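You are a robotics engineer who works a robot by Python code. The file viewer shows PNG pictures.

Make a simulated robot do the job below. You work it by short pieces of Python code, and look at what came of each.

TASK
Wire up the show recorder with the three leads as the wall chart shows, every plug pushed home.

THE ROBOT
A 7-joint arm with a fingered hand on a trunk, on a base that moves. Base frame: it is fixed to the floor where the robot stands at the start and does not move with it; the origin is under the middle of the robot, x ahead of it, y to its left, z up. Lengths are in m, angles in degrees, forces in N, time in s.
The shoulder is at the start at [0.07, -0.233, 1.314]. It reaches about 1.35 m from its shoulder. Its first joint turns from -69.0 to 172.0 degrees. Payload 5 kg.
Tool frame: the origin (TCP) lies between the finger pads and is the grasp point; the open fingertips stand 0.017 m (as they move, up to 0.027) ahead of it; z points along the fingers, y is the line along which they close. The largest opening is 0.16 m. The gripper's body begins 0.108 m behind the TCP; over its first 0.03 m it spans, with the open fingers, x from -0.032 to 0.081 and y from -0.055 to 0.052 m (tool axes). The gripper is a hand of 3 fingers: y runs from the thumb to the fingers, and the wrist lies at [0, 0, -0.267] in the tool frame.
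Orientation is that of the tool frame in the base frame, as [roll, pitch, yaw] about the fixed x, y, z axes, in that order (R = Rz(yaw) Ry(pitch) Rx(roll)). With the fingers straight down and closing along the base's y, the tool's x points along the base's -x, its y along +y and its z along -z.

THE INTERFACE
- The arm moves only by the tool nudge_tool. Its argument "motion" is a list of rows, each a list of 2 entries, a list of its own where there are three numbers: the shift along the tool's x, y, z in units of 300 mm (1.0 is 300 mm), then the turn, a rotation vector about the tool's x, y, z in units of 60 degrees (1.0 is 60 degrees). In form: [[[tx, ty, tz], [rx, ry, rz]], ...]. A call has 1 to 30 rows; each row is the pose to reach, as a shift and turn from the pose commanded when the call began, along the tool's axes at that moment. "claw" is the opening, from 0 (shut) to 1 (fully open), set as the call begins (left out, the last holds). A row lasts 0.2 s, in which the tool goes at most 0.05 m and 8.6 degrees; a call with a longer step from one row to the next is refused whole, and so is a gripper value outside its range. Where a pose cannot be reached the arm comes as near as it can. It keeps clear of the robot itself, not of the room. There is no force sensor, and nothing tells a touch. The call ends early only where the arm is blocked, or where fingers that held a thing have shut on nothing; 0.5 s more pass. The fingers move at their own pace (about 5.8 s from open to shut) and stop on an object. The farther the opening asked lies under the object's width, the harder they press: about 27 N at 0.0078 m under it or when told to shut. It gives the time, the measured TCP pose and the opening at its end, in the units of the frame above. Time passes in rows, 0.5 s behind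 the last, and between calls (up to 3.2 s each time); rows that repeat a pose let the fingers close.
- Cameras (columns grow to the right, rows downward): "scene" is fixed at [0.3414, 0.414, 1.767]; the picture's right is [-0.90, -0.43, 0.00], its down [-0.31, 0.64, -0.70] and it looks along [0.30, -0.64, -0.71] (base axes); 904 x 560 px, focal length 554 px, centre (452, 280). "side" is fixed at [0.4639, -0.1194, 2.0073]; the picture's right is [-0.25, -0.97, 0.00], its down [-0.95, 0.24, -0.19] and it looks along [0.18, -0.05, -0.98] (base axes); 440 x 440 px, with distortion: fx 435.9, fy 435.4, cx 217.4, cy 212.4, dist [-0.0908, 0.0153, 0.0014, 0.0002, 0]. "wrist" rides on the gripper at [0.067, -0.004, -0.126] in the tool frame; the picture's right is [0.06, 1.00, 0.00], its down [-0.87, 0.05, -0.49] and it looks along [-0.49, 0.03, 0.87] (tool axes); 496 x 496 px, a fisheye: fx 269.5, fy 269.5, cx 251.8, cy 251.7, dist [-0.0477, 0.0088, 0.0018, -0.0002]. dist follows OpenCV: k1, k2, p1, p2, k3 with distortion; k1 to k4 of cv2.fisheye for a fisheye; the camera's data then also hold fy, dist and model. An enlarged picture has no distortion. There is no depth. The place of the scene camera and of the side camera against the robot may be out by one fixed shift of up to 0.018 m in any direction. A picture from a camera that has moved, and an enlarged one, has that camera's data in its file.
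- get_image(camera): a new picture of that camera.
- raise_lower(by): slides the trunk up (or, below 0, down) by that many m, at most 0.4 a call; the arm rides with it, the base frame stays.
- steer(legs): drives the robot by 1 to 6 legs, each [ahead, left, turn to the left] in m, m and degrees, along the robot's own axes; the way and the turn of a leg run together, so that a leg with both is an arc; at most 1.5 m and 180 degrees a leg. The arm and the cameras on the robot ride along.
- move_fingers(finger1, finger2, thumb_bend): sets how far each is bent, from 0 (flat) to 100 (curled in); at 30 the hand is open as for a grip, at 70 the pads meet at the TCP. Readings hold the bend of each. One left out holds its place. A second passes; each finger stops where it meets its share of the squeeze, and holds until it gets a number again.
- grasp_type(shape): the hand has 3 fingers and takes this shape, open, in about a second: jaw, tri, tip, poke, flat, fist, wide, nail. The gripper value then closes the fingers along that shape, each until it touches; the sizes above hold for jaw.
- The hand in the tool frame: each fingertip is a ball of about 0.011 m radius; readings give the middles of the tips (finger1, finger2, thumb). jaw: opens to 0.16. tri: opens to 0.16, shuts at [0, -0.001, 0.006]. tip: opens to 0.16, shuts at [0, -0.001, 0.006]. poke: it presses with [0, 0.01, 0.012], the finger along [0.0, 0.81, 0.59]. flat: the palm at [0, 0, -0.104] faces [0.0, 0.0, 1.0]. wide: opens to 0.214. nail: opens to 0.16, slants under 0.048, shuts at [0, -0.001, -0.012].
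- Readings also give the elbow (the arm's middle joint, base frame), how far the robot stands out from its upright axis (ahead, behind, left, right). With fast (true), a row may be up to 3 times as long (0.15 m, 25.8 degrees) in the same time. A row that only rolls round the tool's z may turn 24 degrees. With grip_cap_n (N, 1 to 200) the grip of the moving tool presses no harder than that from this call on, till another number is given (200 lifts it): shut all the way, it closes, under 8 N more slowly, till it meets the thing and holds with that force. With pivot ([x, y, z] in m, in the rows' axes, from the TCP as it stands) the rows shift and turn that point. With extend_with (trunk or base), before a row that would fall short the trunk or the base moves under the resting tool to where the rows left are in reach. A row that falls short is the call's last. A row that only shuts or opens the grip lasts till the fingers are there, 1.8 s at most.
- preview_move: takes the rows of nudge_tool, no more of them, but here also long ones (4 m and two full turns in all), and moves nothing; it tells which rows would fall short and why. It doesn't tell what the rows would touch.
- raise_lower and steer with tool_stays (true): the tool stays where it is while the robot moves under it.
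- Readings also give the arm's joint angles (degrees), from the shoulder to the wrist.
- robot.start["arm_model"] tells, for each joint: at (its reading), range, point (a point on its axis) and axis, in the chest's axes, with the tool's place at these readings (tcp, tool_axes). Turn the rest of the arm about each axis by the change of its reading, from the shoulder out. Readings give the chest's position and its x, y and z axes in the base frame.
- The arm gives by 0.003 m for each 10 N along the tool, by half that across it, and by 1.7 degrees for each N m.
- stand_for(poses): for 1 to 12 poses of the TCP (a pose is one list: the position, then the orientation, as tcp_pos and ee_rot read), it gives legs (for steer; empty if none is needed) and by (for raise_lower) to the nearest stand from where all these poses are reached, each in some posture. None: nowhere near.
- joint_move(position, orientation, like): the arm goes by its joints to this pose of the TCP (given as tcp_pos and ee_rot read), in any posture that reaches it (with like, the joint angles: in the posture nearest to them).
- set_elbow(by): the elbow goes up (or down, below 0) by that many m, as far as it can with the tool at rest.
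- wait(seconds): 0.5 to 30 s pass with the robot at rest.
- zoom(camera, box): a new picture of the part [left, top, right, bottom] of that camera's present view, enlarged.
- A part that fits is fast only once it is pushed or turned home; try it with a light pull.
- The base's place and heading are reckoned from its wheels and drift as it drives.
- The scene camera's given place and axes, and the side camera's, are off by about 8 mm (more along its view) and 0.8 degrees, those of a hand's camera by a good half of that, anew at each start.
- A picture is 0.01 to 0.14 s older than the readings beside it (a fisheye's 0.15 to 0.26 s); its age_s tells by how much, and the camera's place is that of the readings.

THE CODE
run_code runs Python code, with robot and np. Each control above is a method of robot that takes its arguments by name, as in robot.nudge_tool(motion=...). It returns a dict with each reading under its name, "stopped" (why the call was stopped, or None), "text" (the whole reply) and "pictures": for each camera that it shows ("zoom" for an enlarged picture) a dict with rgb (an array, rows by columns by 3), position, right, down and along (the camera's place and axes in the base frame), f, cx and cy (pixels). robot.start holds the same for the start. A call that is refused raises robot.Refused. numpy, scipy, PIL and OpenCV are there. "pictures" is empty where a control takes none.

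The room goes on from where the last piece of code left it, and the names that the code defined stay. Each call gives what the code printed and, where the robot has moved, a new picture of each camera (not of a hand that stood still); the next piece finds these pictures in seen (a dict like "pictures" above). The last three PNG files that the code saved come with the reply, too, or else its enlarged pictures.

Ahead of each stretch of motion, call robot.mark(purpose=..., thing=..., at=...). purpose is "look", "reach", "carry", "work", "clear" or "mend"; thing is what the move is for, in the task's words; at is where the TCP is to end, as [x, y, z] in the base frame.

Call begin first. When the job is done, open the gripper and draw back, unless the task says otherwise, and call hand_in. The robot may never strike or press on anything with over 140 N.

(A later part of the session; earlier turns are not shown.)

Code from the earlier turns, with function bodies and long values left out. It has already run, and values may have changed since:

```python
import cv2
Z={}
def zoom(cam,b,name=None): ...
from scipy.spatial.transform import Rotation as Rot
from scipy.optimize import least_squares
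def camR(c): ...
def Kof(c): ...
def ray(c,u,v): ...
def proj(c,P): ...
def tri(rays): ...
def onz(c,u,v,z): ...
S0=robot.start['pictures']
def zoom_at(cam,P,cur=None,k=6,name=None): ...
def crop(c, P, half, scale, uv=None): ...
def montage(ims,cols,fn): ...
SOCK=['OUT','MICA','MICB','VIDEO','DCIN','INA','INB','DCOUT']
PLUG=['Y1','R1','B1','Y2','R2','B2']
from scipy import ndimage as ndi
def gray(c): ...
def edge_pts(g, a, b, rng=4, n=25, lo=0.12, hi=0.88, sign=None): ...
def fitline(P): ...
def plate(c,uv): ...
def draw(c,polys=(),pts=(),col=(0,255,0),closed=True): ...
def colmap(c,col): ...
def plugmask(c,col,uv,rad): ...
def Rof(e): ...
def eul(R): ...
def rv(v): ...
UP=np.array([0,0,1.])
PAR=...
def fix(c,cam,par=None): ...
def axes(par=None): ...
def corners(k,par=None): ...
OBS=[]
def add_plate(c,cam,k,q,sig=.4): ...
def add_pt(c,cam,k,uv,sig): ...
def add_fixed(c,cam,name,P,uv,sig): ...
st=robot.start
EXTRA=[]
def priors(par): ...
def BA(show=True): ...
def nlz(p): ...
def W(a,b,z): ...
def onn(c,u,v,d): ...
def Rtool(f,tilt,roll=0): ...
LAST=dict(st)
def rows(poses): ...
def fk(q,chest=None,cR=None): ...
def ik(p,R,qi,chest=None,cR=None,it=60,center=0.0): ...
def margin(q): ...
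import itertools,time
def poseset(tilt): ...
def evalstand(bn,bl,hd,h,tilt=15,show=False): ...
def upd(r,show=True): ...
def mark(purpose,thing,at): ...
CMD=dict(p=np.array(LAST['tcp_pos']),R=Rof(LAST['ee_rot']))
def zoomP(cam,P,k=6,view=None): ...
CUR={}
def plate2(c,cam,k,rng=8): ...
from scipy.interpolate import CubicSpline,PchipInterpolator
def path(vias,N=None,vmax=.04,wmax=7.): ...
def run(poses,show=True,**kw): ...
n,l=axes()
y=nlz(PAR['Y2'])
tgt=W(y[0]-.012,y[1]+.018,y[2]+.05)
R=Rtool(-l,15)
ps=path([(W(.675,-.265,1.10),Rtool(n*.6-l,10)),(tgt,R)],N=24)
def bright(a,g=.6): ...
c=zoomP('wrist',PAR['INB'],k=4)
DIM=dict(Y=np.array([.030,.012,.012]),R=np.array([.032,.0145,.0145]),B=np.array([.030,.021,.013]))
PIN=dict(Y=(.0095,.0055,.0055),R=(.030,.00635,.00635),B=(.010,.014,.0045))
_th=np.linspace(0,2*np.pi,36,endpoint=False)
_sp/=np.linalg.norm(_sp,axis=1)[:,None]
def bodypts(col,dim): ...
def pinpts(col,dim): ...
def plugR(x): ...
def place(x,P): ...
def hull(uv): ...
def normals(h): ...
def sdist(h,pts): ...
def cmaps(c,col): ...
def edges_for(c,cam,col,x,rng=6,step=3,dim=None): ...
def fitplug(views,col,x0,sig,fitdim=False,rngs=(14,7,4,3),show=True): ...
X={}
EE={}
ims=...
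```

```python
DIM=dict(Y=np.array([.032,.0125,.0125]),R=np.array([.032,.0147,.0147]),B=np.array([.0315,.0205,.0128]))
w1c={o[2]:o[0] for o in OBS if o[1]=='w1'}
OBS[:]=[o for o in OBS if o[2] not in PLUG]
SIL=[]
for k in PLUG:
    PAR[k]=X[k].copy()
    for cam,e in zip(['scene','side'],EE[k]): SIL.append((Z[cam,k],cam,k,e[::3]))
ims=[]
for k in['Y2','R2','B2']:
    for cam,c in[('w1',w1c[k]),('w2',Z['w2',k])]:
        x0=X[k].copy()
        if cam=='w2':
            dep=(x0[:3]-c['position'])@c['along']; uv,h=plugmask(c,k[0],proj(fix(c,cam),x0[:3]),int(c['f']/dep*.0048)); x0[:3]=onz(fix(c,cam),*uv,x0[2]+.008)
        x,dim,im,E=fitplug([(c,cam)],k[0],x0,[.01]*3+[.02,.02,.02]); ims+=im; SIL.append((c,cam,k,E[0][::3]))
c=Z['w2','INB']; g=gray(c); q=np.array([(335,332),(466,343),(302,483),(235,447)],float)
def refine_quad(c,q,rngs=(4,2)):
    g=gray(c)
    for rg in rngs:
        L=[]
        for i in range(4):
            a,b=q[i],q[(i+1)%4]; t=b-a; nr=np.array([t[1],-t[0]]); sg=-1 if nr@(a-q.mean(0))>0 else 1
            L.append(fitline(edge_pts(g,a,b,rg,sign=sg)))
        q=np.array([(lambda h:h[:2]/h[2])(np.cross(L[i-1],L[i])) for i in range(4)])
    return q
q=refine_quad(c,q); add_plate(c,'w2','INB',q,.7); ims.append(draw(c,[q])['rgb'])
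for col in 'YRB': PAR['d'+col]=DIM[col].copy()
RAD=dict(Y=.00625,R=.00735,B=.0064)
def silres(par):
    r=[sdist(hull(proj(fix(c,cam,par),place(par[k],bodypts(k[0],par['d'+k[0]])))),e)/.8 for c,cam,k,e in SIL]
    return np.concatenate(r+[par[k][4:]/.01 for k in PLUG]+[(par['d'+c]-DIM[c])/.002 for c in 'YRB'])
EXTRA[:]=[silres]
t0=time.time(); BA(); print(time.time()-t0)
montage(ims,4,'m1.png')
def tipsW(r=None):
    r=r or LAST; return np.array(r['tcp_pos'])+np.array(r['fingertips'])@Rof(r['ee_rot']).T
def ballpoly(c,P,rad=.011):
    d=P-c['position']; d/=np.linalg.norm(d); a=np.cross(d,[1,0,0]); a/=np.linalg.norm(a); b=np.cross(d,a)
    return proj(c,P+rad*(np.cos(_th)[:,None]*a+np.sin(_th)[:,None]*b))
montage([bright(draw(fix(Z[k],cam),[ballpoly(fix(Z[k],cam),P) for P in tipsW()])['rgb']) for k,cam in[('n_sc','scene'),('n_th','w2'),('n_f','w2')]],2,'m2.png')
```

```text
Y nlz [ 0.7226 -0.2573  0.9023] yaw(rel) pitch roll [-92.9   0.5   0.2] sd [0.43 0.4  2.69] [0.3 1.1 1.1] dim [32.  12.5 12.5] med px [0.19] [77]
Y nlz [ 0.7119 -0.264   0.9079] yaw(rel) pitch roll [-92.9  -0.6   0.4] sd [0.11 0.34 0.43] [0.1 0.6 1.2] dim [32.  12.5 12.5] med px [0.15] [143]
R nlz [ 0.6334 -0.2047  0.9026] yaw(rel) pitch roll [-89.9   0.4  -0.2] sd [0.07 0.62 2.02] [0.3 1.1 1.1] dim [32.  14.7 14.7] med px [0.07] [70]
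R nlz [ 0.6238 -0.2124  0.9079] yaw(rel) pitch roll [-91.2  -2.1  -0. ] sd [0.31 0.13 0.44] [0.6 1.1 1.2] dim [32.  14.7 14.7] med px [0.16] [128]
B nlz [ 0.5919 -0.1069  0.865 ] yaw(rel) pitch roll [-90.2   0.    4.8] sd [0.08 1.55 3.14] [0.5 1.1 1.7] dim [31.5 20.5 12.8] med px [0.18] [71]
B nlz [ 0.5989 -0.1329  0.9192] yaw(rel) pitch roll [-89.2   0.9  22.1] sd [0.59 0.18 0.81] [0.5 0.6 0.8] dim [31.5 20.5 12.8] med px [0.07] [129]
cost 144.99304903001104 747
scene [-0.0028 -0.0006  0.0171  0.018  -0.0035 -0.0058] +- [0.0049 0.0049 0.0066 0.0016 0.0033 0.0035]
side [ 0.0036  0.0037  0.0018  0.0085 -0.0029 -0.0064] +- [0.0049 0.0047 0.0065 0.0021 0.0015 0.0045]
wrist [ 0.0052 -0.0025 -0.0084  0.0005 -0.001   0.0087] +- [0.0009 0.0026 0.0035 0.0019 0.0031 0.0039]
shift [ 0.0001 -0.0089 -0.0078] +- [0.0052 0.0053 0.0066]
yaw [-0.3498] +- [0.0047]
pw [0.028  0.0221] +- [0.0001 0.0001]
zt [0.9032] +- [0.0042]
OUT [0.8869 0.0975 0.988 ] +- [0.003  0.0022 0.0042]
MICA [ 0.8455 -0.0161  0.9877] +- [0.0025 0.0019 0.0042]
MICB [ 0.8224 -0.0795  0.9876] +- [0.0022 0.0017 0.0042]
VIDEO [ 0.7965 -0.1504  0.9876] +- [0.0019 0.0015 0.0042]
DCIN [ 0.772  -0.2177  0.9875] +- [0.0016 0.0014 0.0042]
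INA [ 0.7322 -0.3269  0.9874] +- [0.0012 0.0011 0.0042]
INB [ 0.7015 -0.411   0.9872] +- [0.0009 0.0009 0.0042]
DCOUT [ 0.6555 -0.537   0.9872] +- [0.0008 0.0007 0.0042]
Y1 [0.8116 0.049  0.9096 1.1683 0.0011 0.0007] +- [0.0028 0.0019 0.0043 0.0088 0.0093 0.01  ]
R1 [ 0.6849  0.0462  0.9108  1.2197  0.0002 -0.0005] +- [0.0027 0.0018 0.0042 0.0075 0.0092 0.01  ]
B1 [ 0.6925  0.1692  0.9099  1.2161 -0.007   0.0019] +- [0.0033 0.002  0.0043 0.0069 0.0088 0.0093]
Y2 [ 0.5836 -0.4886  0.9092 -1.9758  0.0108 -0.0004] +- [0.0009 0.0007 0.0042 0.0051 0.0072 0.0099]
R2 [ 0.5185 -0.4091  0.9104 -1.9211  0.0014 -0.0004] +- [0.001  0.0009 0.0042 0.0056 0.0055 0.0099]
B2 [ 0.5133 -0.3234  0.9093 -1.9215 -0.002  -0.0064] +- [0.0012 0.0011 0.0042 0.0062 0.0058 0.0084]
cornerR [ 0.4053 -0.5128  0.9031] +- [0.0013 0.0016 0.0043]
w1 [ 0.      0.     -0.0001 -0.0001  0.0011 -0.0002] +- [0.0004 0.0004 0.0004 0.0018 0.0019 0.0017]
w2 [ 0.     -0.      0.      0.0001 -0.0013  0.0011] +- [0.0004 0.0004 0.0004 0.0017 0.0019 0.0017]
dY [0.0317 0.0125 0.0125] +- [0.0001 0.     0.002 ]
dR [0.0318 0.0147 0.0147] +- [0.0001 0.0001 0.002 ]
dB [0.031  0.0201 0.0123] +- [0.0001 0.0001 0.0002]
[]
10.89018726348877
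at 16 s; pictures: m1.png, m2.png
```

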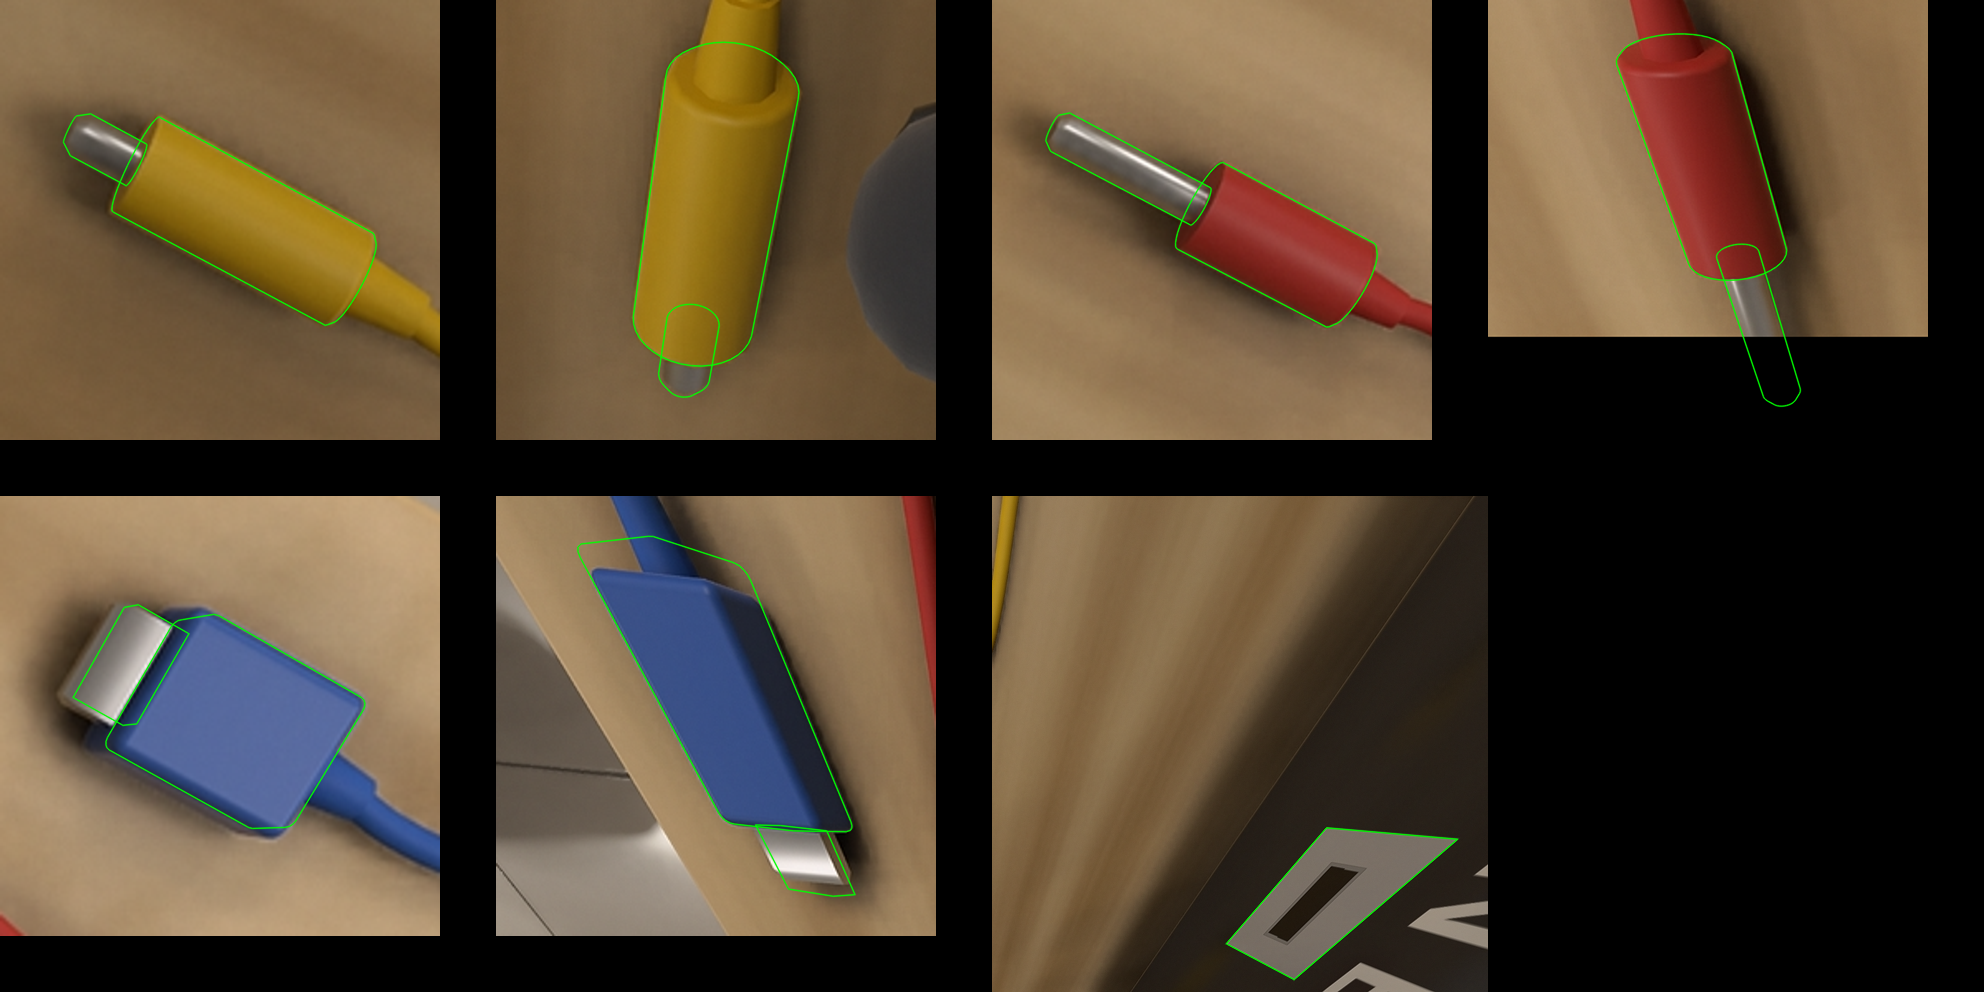

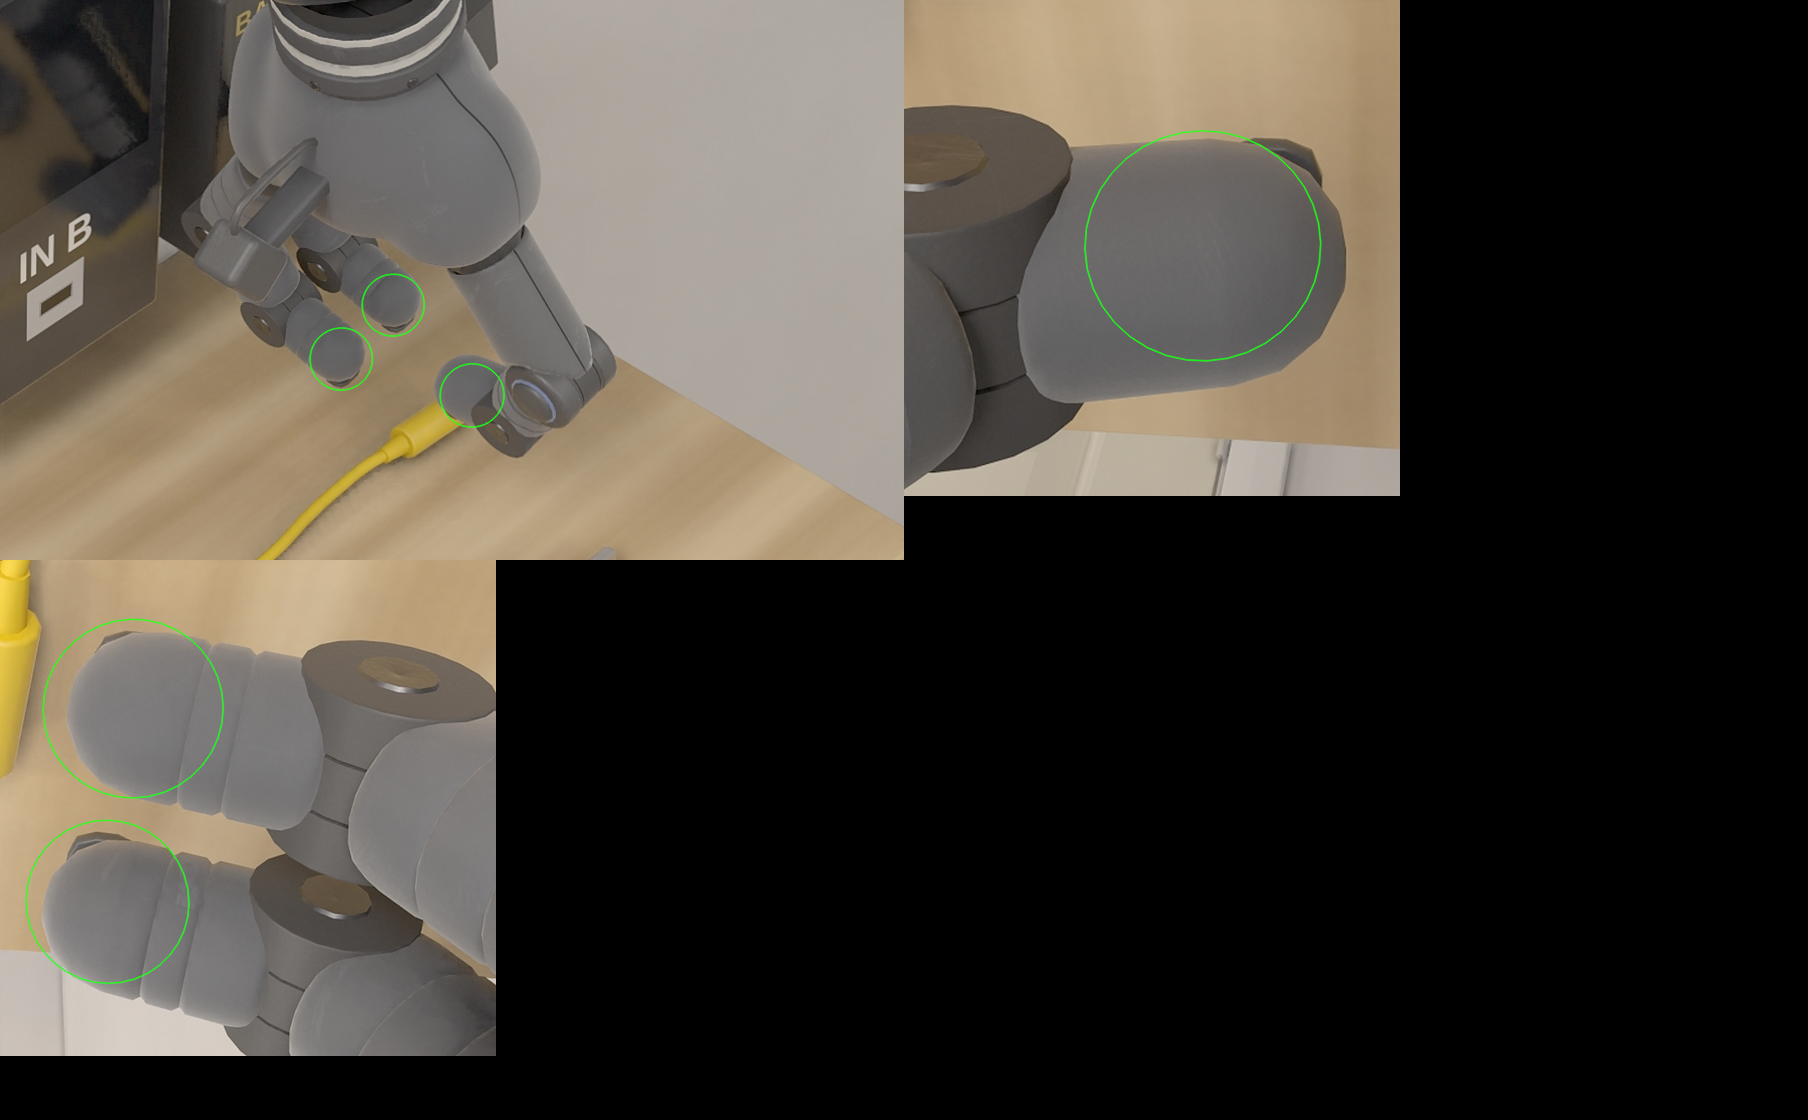

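```python
def cmaps(c,col):
    r,g,b=[ndi.gaussian_filter(c['rgb'][...,i].astype(float),.8)+1 for i in range(3)]
    if col=='Y': return (1-b/g)-0.62
    if col=='R': return (r-2*g+b)/(r+15)-0.25
    return (b-r)/(b+r)-BTH
BTH=.06
for k in['B1','B2']: PAR[k][4:]=0
DIM['B']=np.array([.032,.021,.013])
for i,(c,cam,k,e) in enumerate(SIL):
    if k[0]=='B': SIL[i]=(c,cam,k,edges_for(c,cam,'B',PAR[k],5)[::3])
tw=tipsW()
for i in range(3): PAR['t2_%d'%i]=tw[i].copy()
for i,uv in enumerate([(337,354),(391.5,300),(469,389)]): add_pt(Z['n_sc'],'scene','t2_%d'%i,uv,1.2)
add_pt(Z['n_f'],'w2','t2_0',(150,154),3); add_pt(Z['n_f'],'w2','t2_1',(117,353),3); add_pt(Z['n_th'],'w2','t2_2',(317.5,263.5),3)
EXTRA.append(lambda par,tw=tw:np.concatenate([(par['t2_%d'%i]-tw[i])/.0007 for i in range(3)]))
BA()
def tool(P,r=None):
    r=r or LAST; return (np.array(P)-r['tcp_pos'])@Rof(r['ee_rot'])
for nm,a,b in [('f1 dist',(262,323),('n_f',399,112)),('f2 dist',(317,268),('n_f',336,333)),('th dist',(498,432),('n_all',98,129)),('th mid',(531,396),(('w2','full'),77,277)),('f1 mid',(200,235),(('w2','full'),417,273)),('nail f1 +x corner',(339,386),('n_f',104,77)),('nail f2 +x corner',(394,331),('n_f',76,279))]:
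    p,e=tri([ray(fix(Z['n_sc'],'scene'),*a),ray(fix(Z[b[0]],'w2'),*b[1:])]); print(nm,tool(p),np.round(e,4))
for i in range(3): print(tool(PAR['t2_%d'%i]))
# open-hand knuckles from the start picture, on their known x planes
c=fix(S0['wrist'],'wrist')
for nm,uv,x in[('th dist',(88,236),.015),('th mid',(75,277),.018),('f1 dist',(404,236),.027),('f1 mid',(430,273),.029)]:
    o,d=ray(c,*uv); o=tool(o,st); d=d@Rof(st['ee_rot']); print('open',nm,o+d*(x-o[0])/d[0])
n,l=axes()
for k in SOCK+PLUG: print(k,nlz(PAR[k][:3]))
print(nlz(LAST['tcp_pos']))
```

```text
cost 97.14583840572715 785
scene [-0.0027  0.0007  0.0155  0.0178 -0.0035 -0.0066] +- [0.0048 0.0049 0.0064 0.0015 0.0031 0.0032]
side [ 0.0044  0.0031  0.0009  0.0096 -0.002  -0.0073] +- [0.0049 0.0046 0.0063 0.002  0.0014 0.0042]
wrist [ 0.0036 -0.0037 -0.0069 -0.0005 -0.0037  0.0063] +- [0.0007 0.0005 0.001  0.0018 0.0029 0.0036]
shift [-0.0005 -0.0086 -0.0083] +- [0.0051 0.0052 0.0061]
yaw [-0.3508] +- [0.0043]
pw [0.028  0.0222] +- [0.0001 0.0001]
zt [0.901] +- [0.0007]
OUT [0.8871 0.0986 0.9858] +- [0.0026 0.002  0.0009]
MICA [ 0.8455 -0.0153  0.9856] +- [0.0021 0.0017 0.0008]
MICB [ 0.8222 -0.079   0.9854] +- [0.0018 0.0015 0.0008]
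VIDEO [ 0.7962 -0.15    0.9855] +- [0.0015 0.0013 0.0007]
DCIN [ 0.7715 -0.2174  0.9854] +- [0.0013 0.0012 0.0007]
INA [ 0.7315 -0.3268  0.9853] +- [0.0008 0.0009 0.0007]
INB [ 0.7007 -0.411   0.9852] +- [0.0005 0.0007 0.0007]
DCOUT [ 0.6544 -0.5371  0.9853] +- [0.0004 0.0005 0.0007]
Y1 [0.8114 0.05   0.9075 1.1678 0.0014 0.0004] +- [0.0024 0.0017 0.0008 0.0086 0.0093 0.01  ]
R1 [ 0.6844  0.0473  0.9086  1.2187 -0.0002 -0.0003] +- [0.0023 0.0015 0.0008 0.0073 0.0091 0.01  ]
B1 [ 0.692   0.1707  0.9077  1.2143 -0.0127  0.0066] +- [0.0028 0.0017 0.0008 0.0066 0.0091 0.0097]
Y2 [ 0.5824 -0.4884  0.9072 -1.9753  0.0081 -0.0001] +- [0.0004 0.0005 0.0006 0.0048 0.007  0.0099]
R2 [ 0.5173 -0.4089  0.9082 -1.9215 -0.0003 -0.0002] +- [0.0005 0.0007 0.0006 0.0053 0.0055 0.0099]
B2 [ 0.5121 -0.3231  0.907  -1.9207 -0.0031 -0.0072] +- [0.0008 0.0008 0.0007 0.0056 0.0055 0.0082]
cornerR [ 0.4037 -0.5127  0.9009] +- [0.001  0.0014 0.0009]
w1 [ 0.0002 -0.     -0.0001 -0.0008  0.0009 -0.0004] +- [0.0004 0.0004 0.0004 0.0017 0.0017 0.0017]
w2 [-0.0001 -0.      0.0001  0.0007 -0.0014  0.0011] +- [0.0004 0.0004 0.0004 0.0017 0.0018 0.0016]
dY [0.0317 0.0126 0.0125] +- [0.0001 0.     0.002 ]
dR [0.0318 0.0147 0.0147] +- [0.0001 0.0001 0.002 ]
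dB [0.0314 0.0202 0.0125] +- [0.0001 0.0001 0.0002]
t2_0 [ 0.6118 -0.458   0.9551] +- [0.0004 0.0006 0.0006]
t2_1 [ 0.6019 -0.4846  0.9632] +- [0.0004 0.0006 0.0006]
t2_2 [ 0.5618 -0.4546  0.9606] +- [0.0004 0.0005 0.0005]
[]
f1 dist [ 0.0283  0.0451 -0.0271] [0.0006 0.0006]
f2 dist [-0.0062  0.0497 -0.0185] [0.0008 0.0008]
th dist [ 0.0118 -0.0483 -0.0204] [0.0001 0.0001]
th mid [ 0.0146 -0.0673 -0.0588] [0.0007 0.0007]
f1 mid [ 0.0228  0.074  -0.0509] [0.0006 0.0006]
nail f1 +x corner [ 0.0213  0.0175 -0.0045] [0.0001 0.0001]
nail f2 +x corner [-0.0087  0.0174 -0.0046] [0.0002 0.0002]
[ 0.0146  0.0232 -0.0117]
[-0.0149  0.0231 -0.0122]
[-0.0003 -0.0249 -0.0133]
open th dist [ 0.015  -0.0833 -0.0195]
open th mid [ 0.018  -0.0653 -0.0593]
open f1 dist [ 0.027   0.0802 -0.0214]
open f1 mid [ 0.029   0.0715 -0.0588]
OUT [0.7992 0.3974 0.9858]
MICA [0.7992 0.2762 0.9856]
MICB [0.7992 0.2084 0.9854]
VIDEO [0.7992 0.1328 0.9855]
DCIN [0.7992 0.061  0.9854]
INA [ 0.7993 -0.0555  0.9853]
INB [ 0.7993 -0.1452  0.9852]
DCOUT [ 0.7992 -0.2795  0.9853]
Y1 [0.7448 0.3259 0.9075]
R1 [0.6264 0.2797 0.9086]
B1 [0.5912 0.3981 0.9077]
Y2 [ 0.7148 -0.2585  0.9072]
R2 [ 0.6264 -0.2062  0.9082]
B2 [ 0.5919 -0.1274  0.907 ]
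[ 0.7087 -0.237   0.9476]
at 16 s; pictures: none, as the robot has not moved
```

```python
mark('reach','yellow lead plug',LAST['tcp_pos'])
r=upd(robot.move_fingers(finger2=65,thumb_bend=65)); CUR.clear()
zoom('wrist',[120,120,380,380],'n_all2'); Z['n_sc2']=zoomP('scene',np.array(LAST['tcp_pos'])+[0,0,.03])
montage([bright(Z['n_sc2']['rgb']),bright(Z['n_all2']['rgb'])],2,'m2.png')
```

```text
{'stopped': None, 'time': 17.5, 'tcp_pos': [0.5841, -0.4661, 0.9475], 'ee_rot': [-179.9, 15.0, 69.9], 'finger_gap': 0.0244, 'bend': [69.0, 71.0, 66.0], 'fingertips': [[0.0142, 0.0227, -0.0118], [-0.0154, 0.0123, -0.0004], [0.0002, -0.0124, -0.005]], 'joint angles': [3.1, 112.0, -30.1, 106.3, -69.2, 2.8, 133.4], 'chest position': [0.0104, 0.2834, 1.3127]} nlz [ 0.7087 -0.237   0.9475]
at 17 s; pictures: scene, wrist, side, m2.png
```

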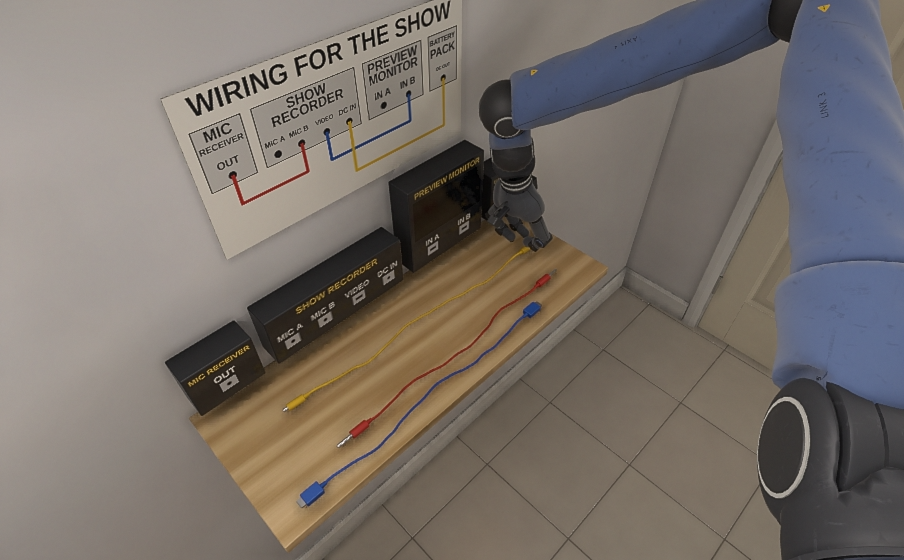

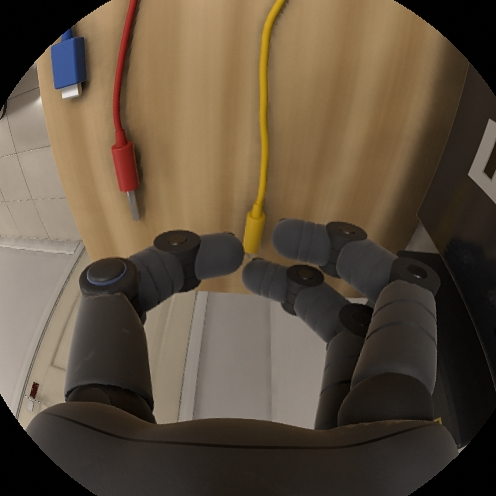

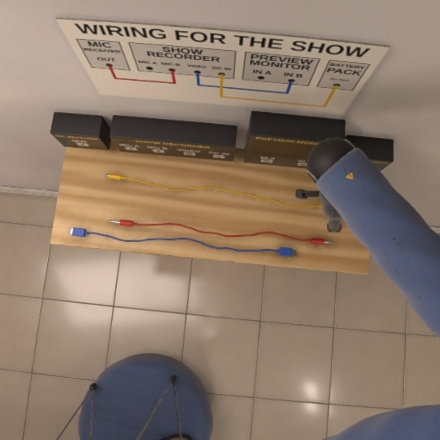

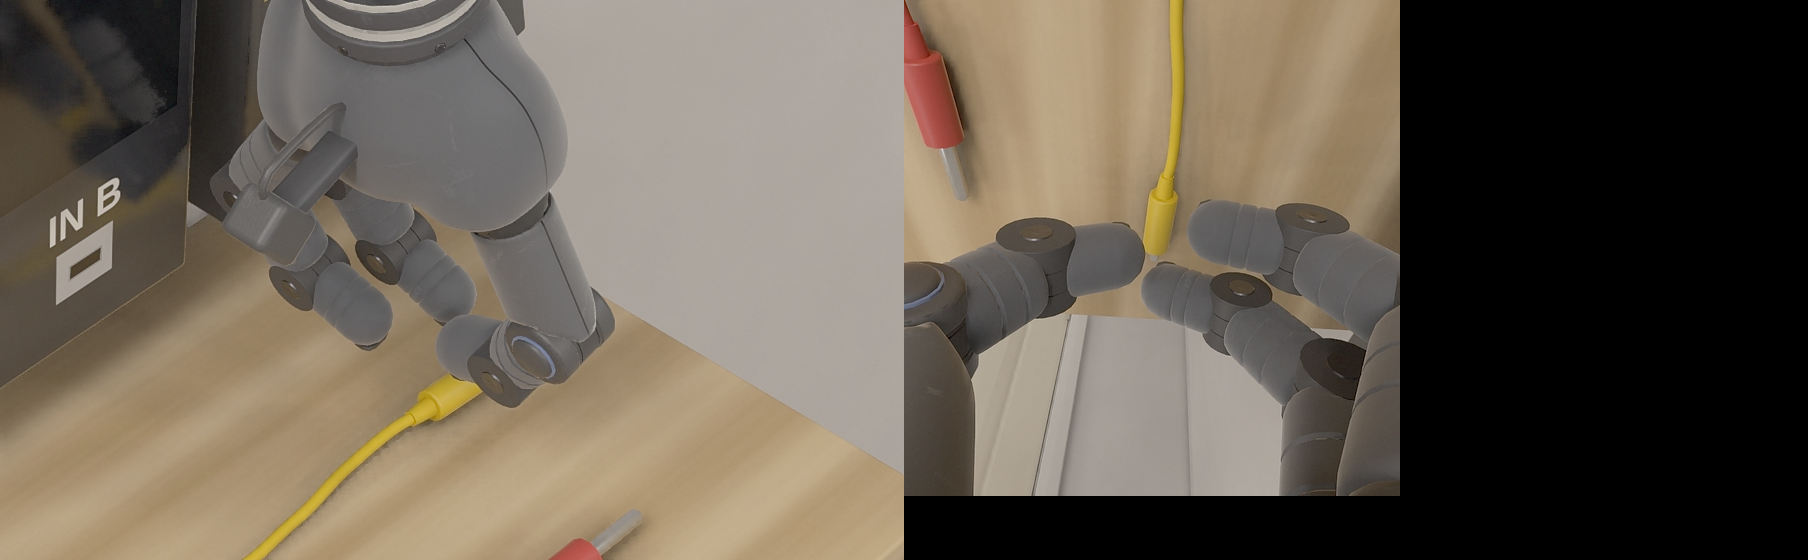

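```python
r=robot.get_image(camera='wrist'); print(r['text']); print(r.keys())
r=robot.preview_move(motion=[[[0,0,0],[0,0,0]]]); print(r['text'],r.keys())
```

```text
taken
dict_keys(['stopped', 'text', 'taken', 'pictures'])
every row is in reach
fingertips at the last pose, as now bent (base frame): [[0.612, -0.457, 0.956], [0.591, -0.483, 0.953], [0.573, -0.46, 0.953]] dict_keys(['stopped', 'text', 'every row is in reach', 'fingertips at the last pose, as now bent (base frame)', 'pictures'])
at 17 s; pictures: scene, wrist, side
```

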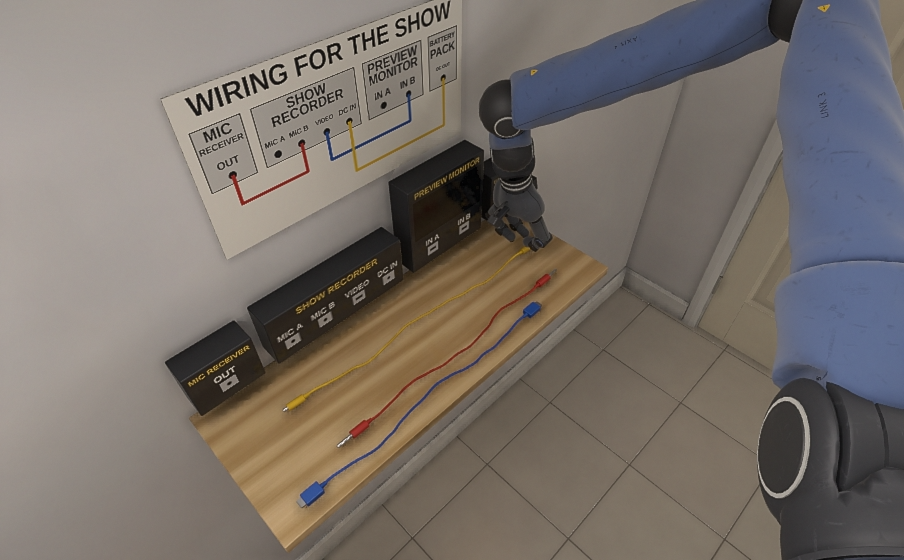

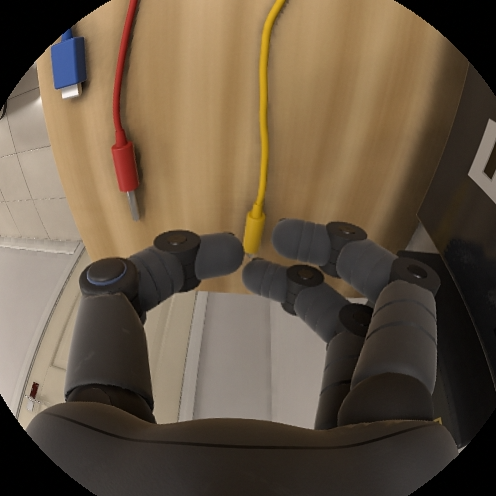

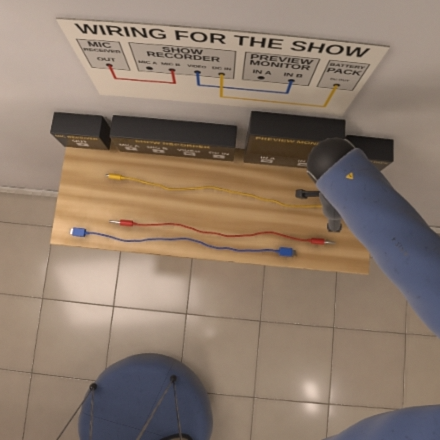

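```python
r=upd(robot.move_fingers(finger2=62,thumb_bend=62)); CUR.clear(); print(r['text'])
zoom('wrist',[120,120,380,380],'n_all2'); Z['n_sc2']=zoomP('scene',np.array(LAST['tcp_pos'])+[0,0,.03])
montage([bright(Z['n_sc2']['rgb']),bright(Z['n_all2']['rgb'])],2,'m2.png')
```

```text
{'stopped': None, 'time': 18.8, 'tcp_pos': [0.5841, -0.4661, 0.9475], 'ee_rot': [-179.9, 15.0, 69.9], 'finger_gap': 0.0394, 'bend': [69.0, 62.0, 62.0], 'fingertips': [[0.0142, 0.0227, -0.0118], [-0.0151, 0.0263, 0.0054], [-0.0008, -0.0269, 0.004]], 'joint angles': [3.1, 112.0, -30.1, 106.3, -69.2, 2.8, 133.4], 'chest position': [0.0104, 0.2834, 1.3127]} nlz [ 0.7087 -0.237   0.9475]
time: 18.8
tcp_pos: [0.5841, -0.4661, 0.9475]
ee_rot: [-179.9, 15.0, 69.9]
finger_gap: 0.0394
shape: fingers
bend: [69.0, 62.0, 62.0]
fingertips: [[0.0142, 0.0227, -0.0118], [-0.0151, 0.0263, 0.0054], [-0.0008, -0.0269, 0.004]]
joint angles: [3.1, 112.0, -30.1, 106.3, -69.2, 2.8, 133.4]
elbow: [0.2445, -0.439, 1.5059]
trunk travel left (down, up): [-0.704, 0.236]
robot x, y, heading: [0.0031, 0.2953, 11.1]
stands out: [0.529, 0.28, 0.28, 0.907]
chest position: [0.0104, 0.2834, 1.3127]
chest axes: [[0.9811, 0.1933, -0.0019], [-0.1933, 0.9811, 0.0066], [0.0032, -0.0061, 1.0]]
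at 19 s; pictures: scene, wrist, side, m2.png
```

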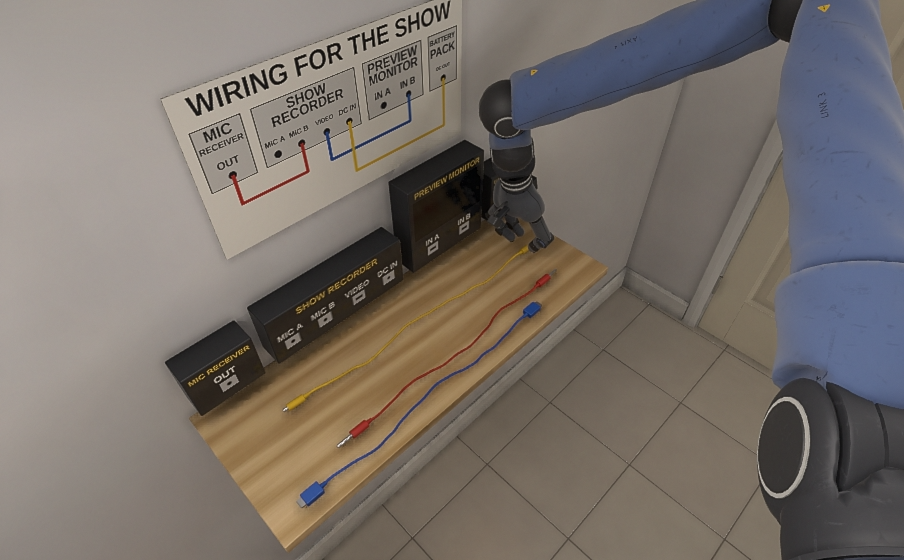

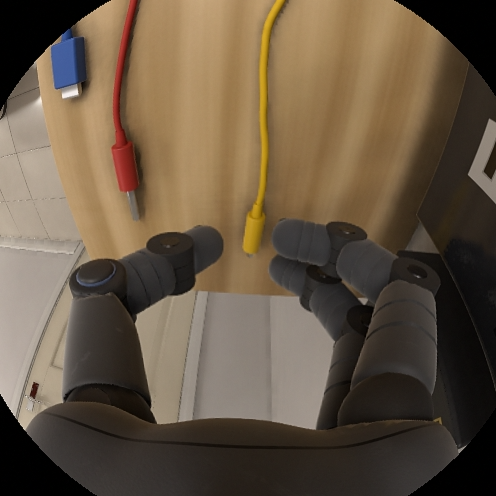

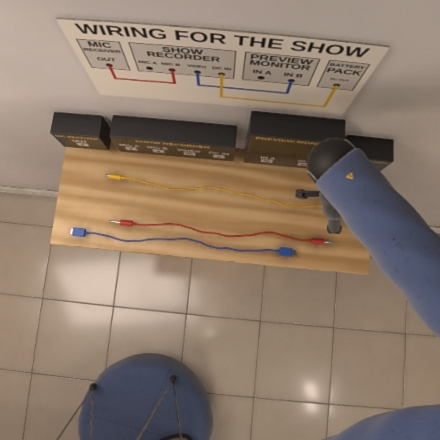

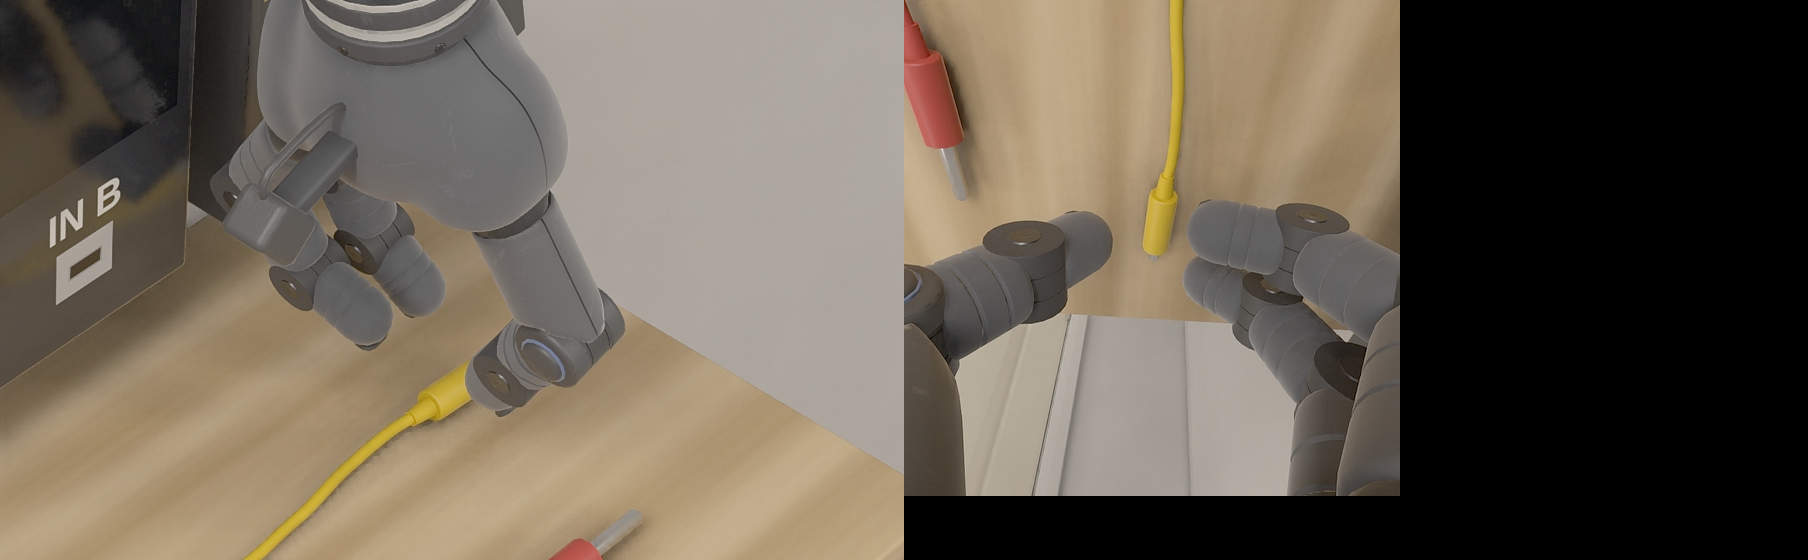

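```python
for col in 'YRB': DIM[col]=PAR['d'+col].copy()
def cylx(c,r,hw): return np.concatenate([np.array(c)+np.c_[np.full(12,s*hw),r*np.cos(_th[::3]),r*np.sin(_th[::3])] for s in(-1,1)])
_fs=np.array([v for v in itertools.product([-1,-.4,0,.4,1],repeat=3) if max(np.abs(v))==1]); _fs=_fs/np.linalg.norm(_fs,axis=1)[:,None]
def handpts(y2=.014,yt=-.015):
    H={'f1tip':np.array([.0147,.023,-.012])+.011*_fs,'f1d':cylx((.0147,.048,-.022),.0125,.0115),'f1m':cylx((.0147,.074,-.053),.0135,.0125),
       'f2tip':np.array([-.015,y2,.0058])+.010*_fs,'f2d':cylx((-.015,y2+.017,-.015),.0125,.0115),'f2m':cylx((-.015,.052+y2*.35,-.048),.0135,.0125),
       'thtip':np.array([0,yt,.0046])+.012*_fs,'thd':cylx((0,yt-.016,-.016),.0135,.014),'thm':cylx((0,-.05+yt*.35,-.052),.015,.018),
       'palm':np.concatenate([np.c_[.034*np.sign(np.cos(_th))*np.abs(np.cos(_th))**.6,.056*np.sign(np.sin(_th))*np.abs(np.sin(_th))**.6,np.full(36,z)] for z in(-.105,-.135,-.167)]),
       'cam':np.array(list(itertools.product([.052,.086],[-.022,.016],[-.152,-.115]))),'wrist':np.array([0,0,-.267])+.055*_fs}
    return H
def clear(p,R,y2=.014,yt=-.015):
    D=nlz(PAR['INB'])[0]; o={}
    for k,P in handpts(y2,yt).items():
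        q=nlz(P@R.T+p); o[k]=(round((D-q[:,0].max())*1000),round((q[:,2].min()-PAR['zt'][0])*1000,1))
    return o
def grasp(x,col,tau=18,back=.0055,h=.0108,yc=-.0004,lean=0):
    """tool pose for the two-tip pinch on a lying plug"""
    w=DIM[col][1]
    d2,dt=(w/2+.010,w/2+.012) if col=='B' else (np.sqrt((w/2+.010)**2-(h-w/2)**2),np.sqrt((w/2+.012)**2-(h+.0015-w/2)**2))
    psi=np.arcsin(.015/(d2+dt)); ys=(d2+dt)*np.cos(psi); t=np.radians(tau)
    at=np.array([-np.sin(psi),np.cos(psi),0]); f0=np.array([-np.cos(psi),-np.sin(psi),0]); z=np.array([0,0,1.])
    ft=np.cos(t)*f0+np.sin(t)*z; dn=np.cos(t)*z-np.sin(t)*f0
    f=np.array([np.cos(x[3]),np.sin(x[3]),0]); R=rv(f*np.radians(lean))@np.c_[f,np.cross(UP,f),-UP]@np.c_[ft,at,dn].T
    ct=np.array([-.015,yc+ys/2,.0058])-d2*at
    c=x[:3]-back*f; c[2]=PAR['zt'][0]+h
    return c-R@ct,R
p,R=grasp(PAR['Y2'],'Y'); print(nlz(p),eul(R)); print(clear(p,R,.0263,-.027))
def to_socket(p,R,x,col,k,gap):
    """tool pose that puts the held plug square to socket k with its face 'gap' before the panel"""
    n,l=axes(); Rp=plugR(x)
    if col!='B': Rp=plugR(np.r_[x[:5],0])
    T=np.c_[n,l,UP]@Rp.T; c=PAR[k]-n*(gap+DIM[col][0]/2)
    return c+T@(p-x[:3]),T@R
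print(clear(*to_socket(p,R,PAR['Y2'],'Y','DCOUT',0)))
def sync():
    """take the measured pose as the name of the commanded one (free air only)"""
    CMD.update(p=np.array(LAST['tcp_pos']),R=Rof(LAST['ee_rot']))
sync()
ps=path([(p+[0,0,.014],R),(p+[0,0,.003],R)],vmax=.012); print(len(ps),robot.preview_move(motion=rows(ps))['text'])
print([min(v[0] for v in clear(a,b,.0263,-.027).values()) for a,b in ps])
mark('reach','yellow lead plug',p)
r=run(ps)
def look(P,ks=(3.5,6,6),fn='m2.png'):
    V=[(zoomP(cam,P,k=k),cam) for cam,k in zip(['wrist','scene','side'],ks)]
    montage([bright(V[0][0]['rgb'],.75),bright(crop(fix(V[1][0],'scene'),P,165,1.5)['rgb'],.75),bright(crop(fix(V[2][0],'side'),P,124,2)['rgb'],.75)],3,fn)
    return V
V=look(PAR['Y2'][:3])
```

```text
[ 0.7117 -0.2445  0.9152] [-171.5727   15.9634   95.1326]
{'f1tip': (61, np.float64(7.5)), 'f1d': (33, np.float64(9.3)), 'f1m': (8, np.float64(33.9)), 'f2tip': (48, np.float64(-0.8)), 'f2d': (26, np.float64(11.4)), 'f2m': (7, np.float64(39.1)), 'thtip': (100, np.float64(1.8)), 'thd': (109, np.float64(18.8)), 'thm': (120, np.float64(52.8)), 'palm': (28, np.float64(100.0)), 'cam': (92, np.float64(97.7)), 'wrist': (28, np.float64(213.9))}
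{'f1tip': (45, np.float64(85.9)), 'f1d': (53, np.float64(87.8)), 'f1m': (73, np.float64(112.6)), 'f2tip': (11, np.float64(79.1)), 'f2d': (19, np.float64(91.4)), 'f2m': (39, np.float64(118.1)), 'thtip': (10, np.float64(78.2)), 'thd': (2, np.float64(95.2)), 'thm': (-2, np.float64(130.4)), 'palm': (18, np.float64(178.8)), 'cam': (99, np.float64(176.7)), 'wrist': (55, np.float64(292.8))}
7 every row is in reach
fingertips at the last pose, as now bent (base frame): [[0.607, -0.455, 0.923], [0.611, -0.489, 0.914], [0.557, -0.476, 0.919]]
[3, 3, 5, 7, 7, 7, 7]
{'stopped': None, 'time': 20.7, 'tcp_pos': [0.5844, -0.4735, 0.9189], 'ee_rot': [-171.8, 16.0, 94.9], 'finger_gap': 0.0409, 'bend': [69.0, 62.0, 62.0], 'fingertips': [[0.0142, 0.0227, -0.0118], [-0.0151, 0.0263, 0.0054], [0.0005, -0.0277, 0.0045]], 'joint angles': [-4.2, 110.7, -26.0, 104.9, -69.0, 0.1, 110.7], 'chest position': [0.0106, 0.2835, 1.3127]} nlz [ 0.7115 -0.2438  0.9189]
err mm [-0.1537  0.6955  0.7144] deg [-0.0173 -0.2209 -0.1701]
at 21 s; pictures: scene, wrist, side, m2.png
```

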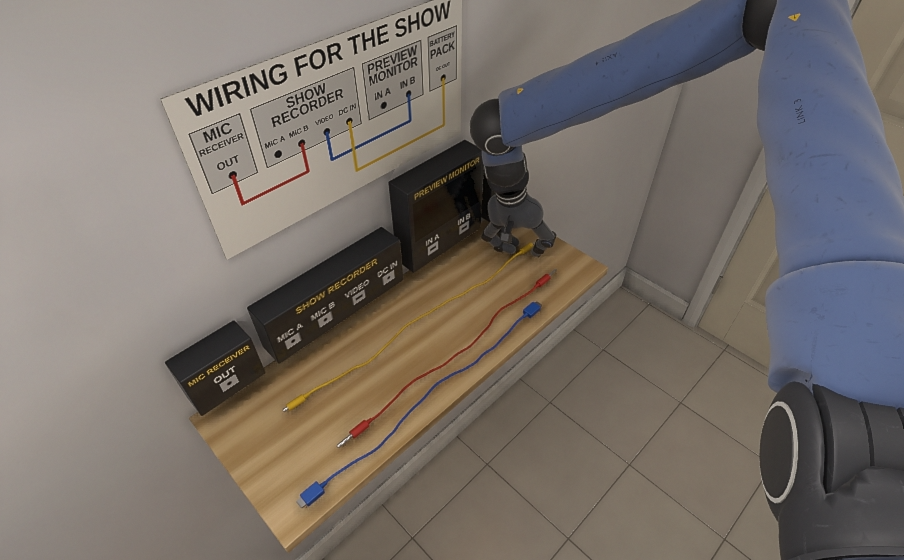

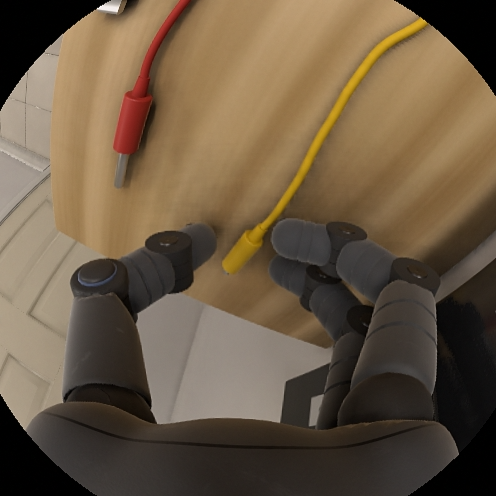

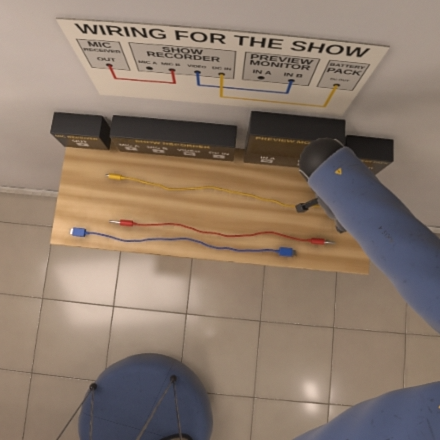

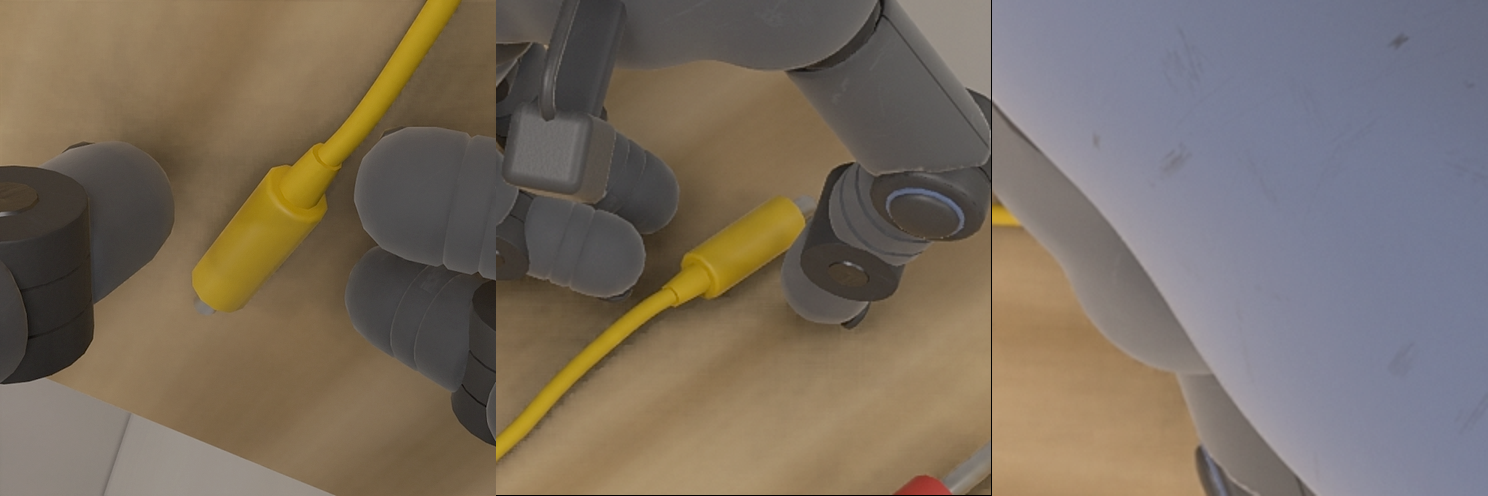

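```python
PAR['w3']=np.zeros(6)
x,dim,im,E=fitplug([(V[0][0],'w3'),V[1]],'Y',PAR['Y2'],[.003]*3+[.05,.05,.02])
print('before',nlz(PAR['Y2'][:3]))
SIL.append((V[0][0],'w3','Y2',E[0][::3]))
c=zoomP('wrist',PAR['R2'][:3],k=4); x,dim,im2,E=fitplug([(c,'w3')],'R',PAR['R2'],[.003]*3+[.02,.02,.02]); SIL.append((c,'w3','R2',E[0][::3]))
BA(False); n,l=axes(); print({k:PAR[k] for k in['wrist','zt','w1','w2','w3','yaw']},nlz(PAR['Y2'][:3]))
p,R=grasp(PAR['Y2'],'Y',tau=23,back=.007,h=.0115); print(nlz(p)); print(clear(p,R,.0263,-.027)); print(clear(*to_socket(p,R,PAR['Y2'],'Y','DCOUT',0)))
sync(); r=run(path([(p,R)],vmax=.003,wmax=2))
V=look(PAR['Y2'][:3])
```

```text
Y nlz [ 0.7152 -0.2572  0.9065] yaw(rel) pitch roll [-93.1  -0.    0.2] sd [0.04 0.29 0.26] [0.2 0.5 0.5] dim [31.7353 12.5576 12.5   ] med px [0.23, 0.37] [126, 62]
before [ 0.7148 -0.2585  0.9072]
R nlz [ 0.627  -0.2051  0.9072] yaw(rel) pitch roll [-90.5  -0.8   0. ] sd [0.21 0.11 0.32] [0.5 0.9 1.1] dim [31.8168 14.708  14.7   ] med px [0.1] [128]
{'wrist': array([ 0.0031, -0.0035, -0.0075,  0.0003, -0.0043,  0.0074]), 'zt': array([0.9008]), 'w1': array([ 0.0002, -0.0001, -0.0002, -0.0012,  0.0006, -0.001 ]), 'w2': array([ 0.0002, -0.0003,  0.0003, -0.0005, -0.0016,  0.0003]), 'w3': array([-0.0004,  0.0003, -0.0002,  0.0018,  0.0005,  0.0016]), 'yaw': array([-0.3502])} [ 0.7147 -0.2588  0.9071]
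[ 0.7117 -0.243   0.915 ]
{'f1tip': (62, np.float64(5.1)), 'f1d': (34, np.float64(5.2)), 'f1m': (8, np.float64(27.7)), 'f2tip': (48, np.float64(-0.6)), 'f2d': (26, np.float64(9.9)), 'f2m': (7, np.float64(35.7)), 'thtip': (100, np.float64(3.0)), 'thd': (108, np.float64(19.4)), 'thm': (119, np.float64(52.7)), 'palm': (28, np.float64(93.0)), 'cam': (92, np.float64(87.3)), 'wrist': (27, np.float64(205.8))}
{'f1tip': (47, np.float64(83.6)), 'f1d': (56, np.float64(83.7)), 'f1m': (78, np.float64(106.5)), 'f2tip': (13, np.float64(79.9)), 'f2d': (22, np.float64(90.5)), 'f2m': (44, np.float64(115.0)), 'thtip': (11, np.float64(79.1)), 'thd': (5, np.float64(95.5)), 'thm': (5, np.float64(130.3)), 'palm': (30, np.float64(171.8)), 'cam': (109, np.float64(166.4)), 'wrist': (80, np.float64(284.8))}
{'stopped': None, 'time': 22.0, 'tcp_pos': [0.5877, -0.4713, 0.9176], 'ee_rot': [-169.1, 20.4, 96.2], 'finger_gap': 0.0409, 'bend': [69.0, 63.0, 62.0], 'fingertips': [[0.0142, 0.0227, -0.0118], [-0.0152, 0.0251, 0.0064], [0.0005, -0.0277, 0.0045]], 'joint angles': [-14.0, 113.1, -19.7, 105.4, -69.3, -1.6, 114.0], 'chest position': [0.0115, 0.285, 1.3134]} nlz [ 0.7137 -0.241   0.9176]
err mm [2.0542 2.0044 2.5978] deg [-0.1111 -0.2124 -0.0717]
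at 22 s; pictures: scene, wrist, side, m2.png
```

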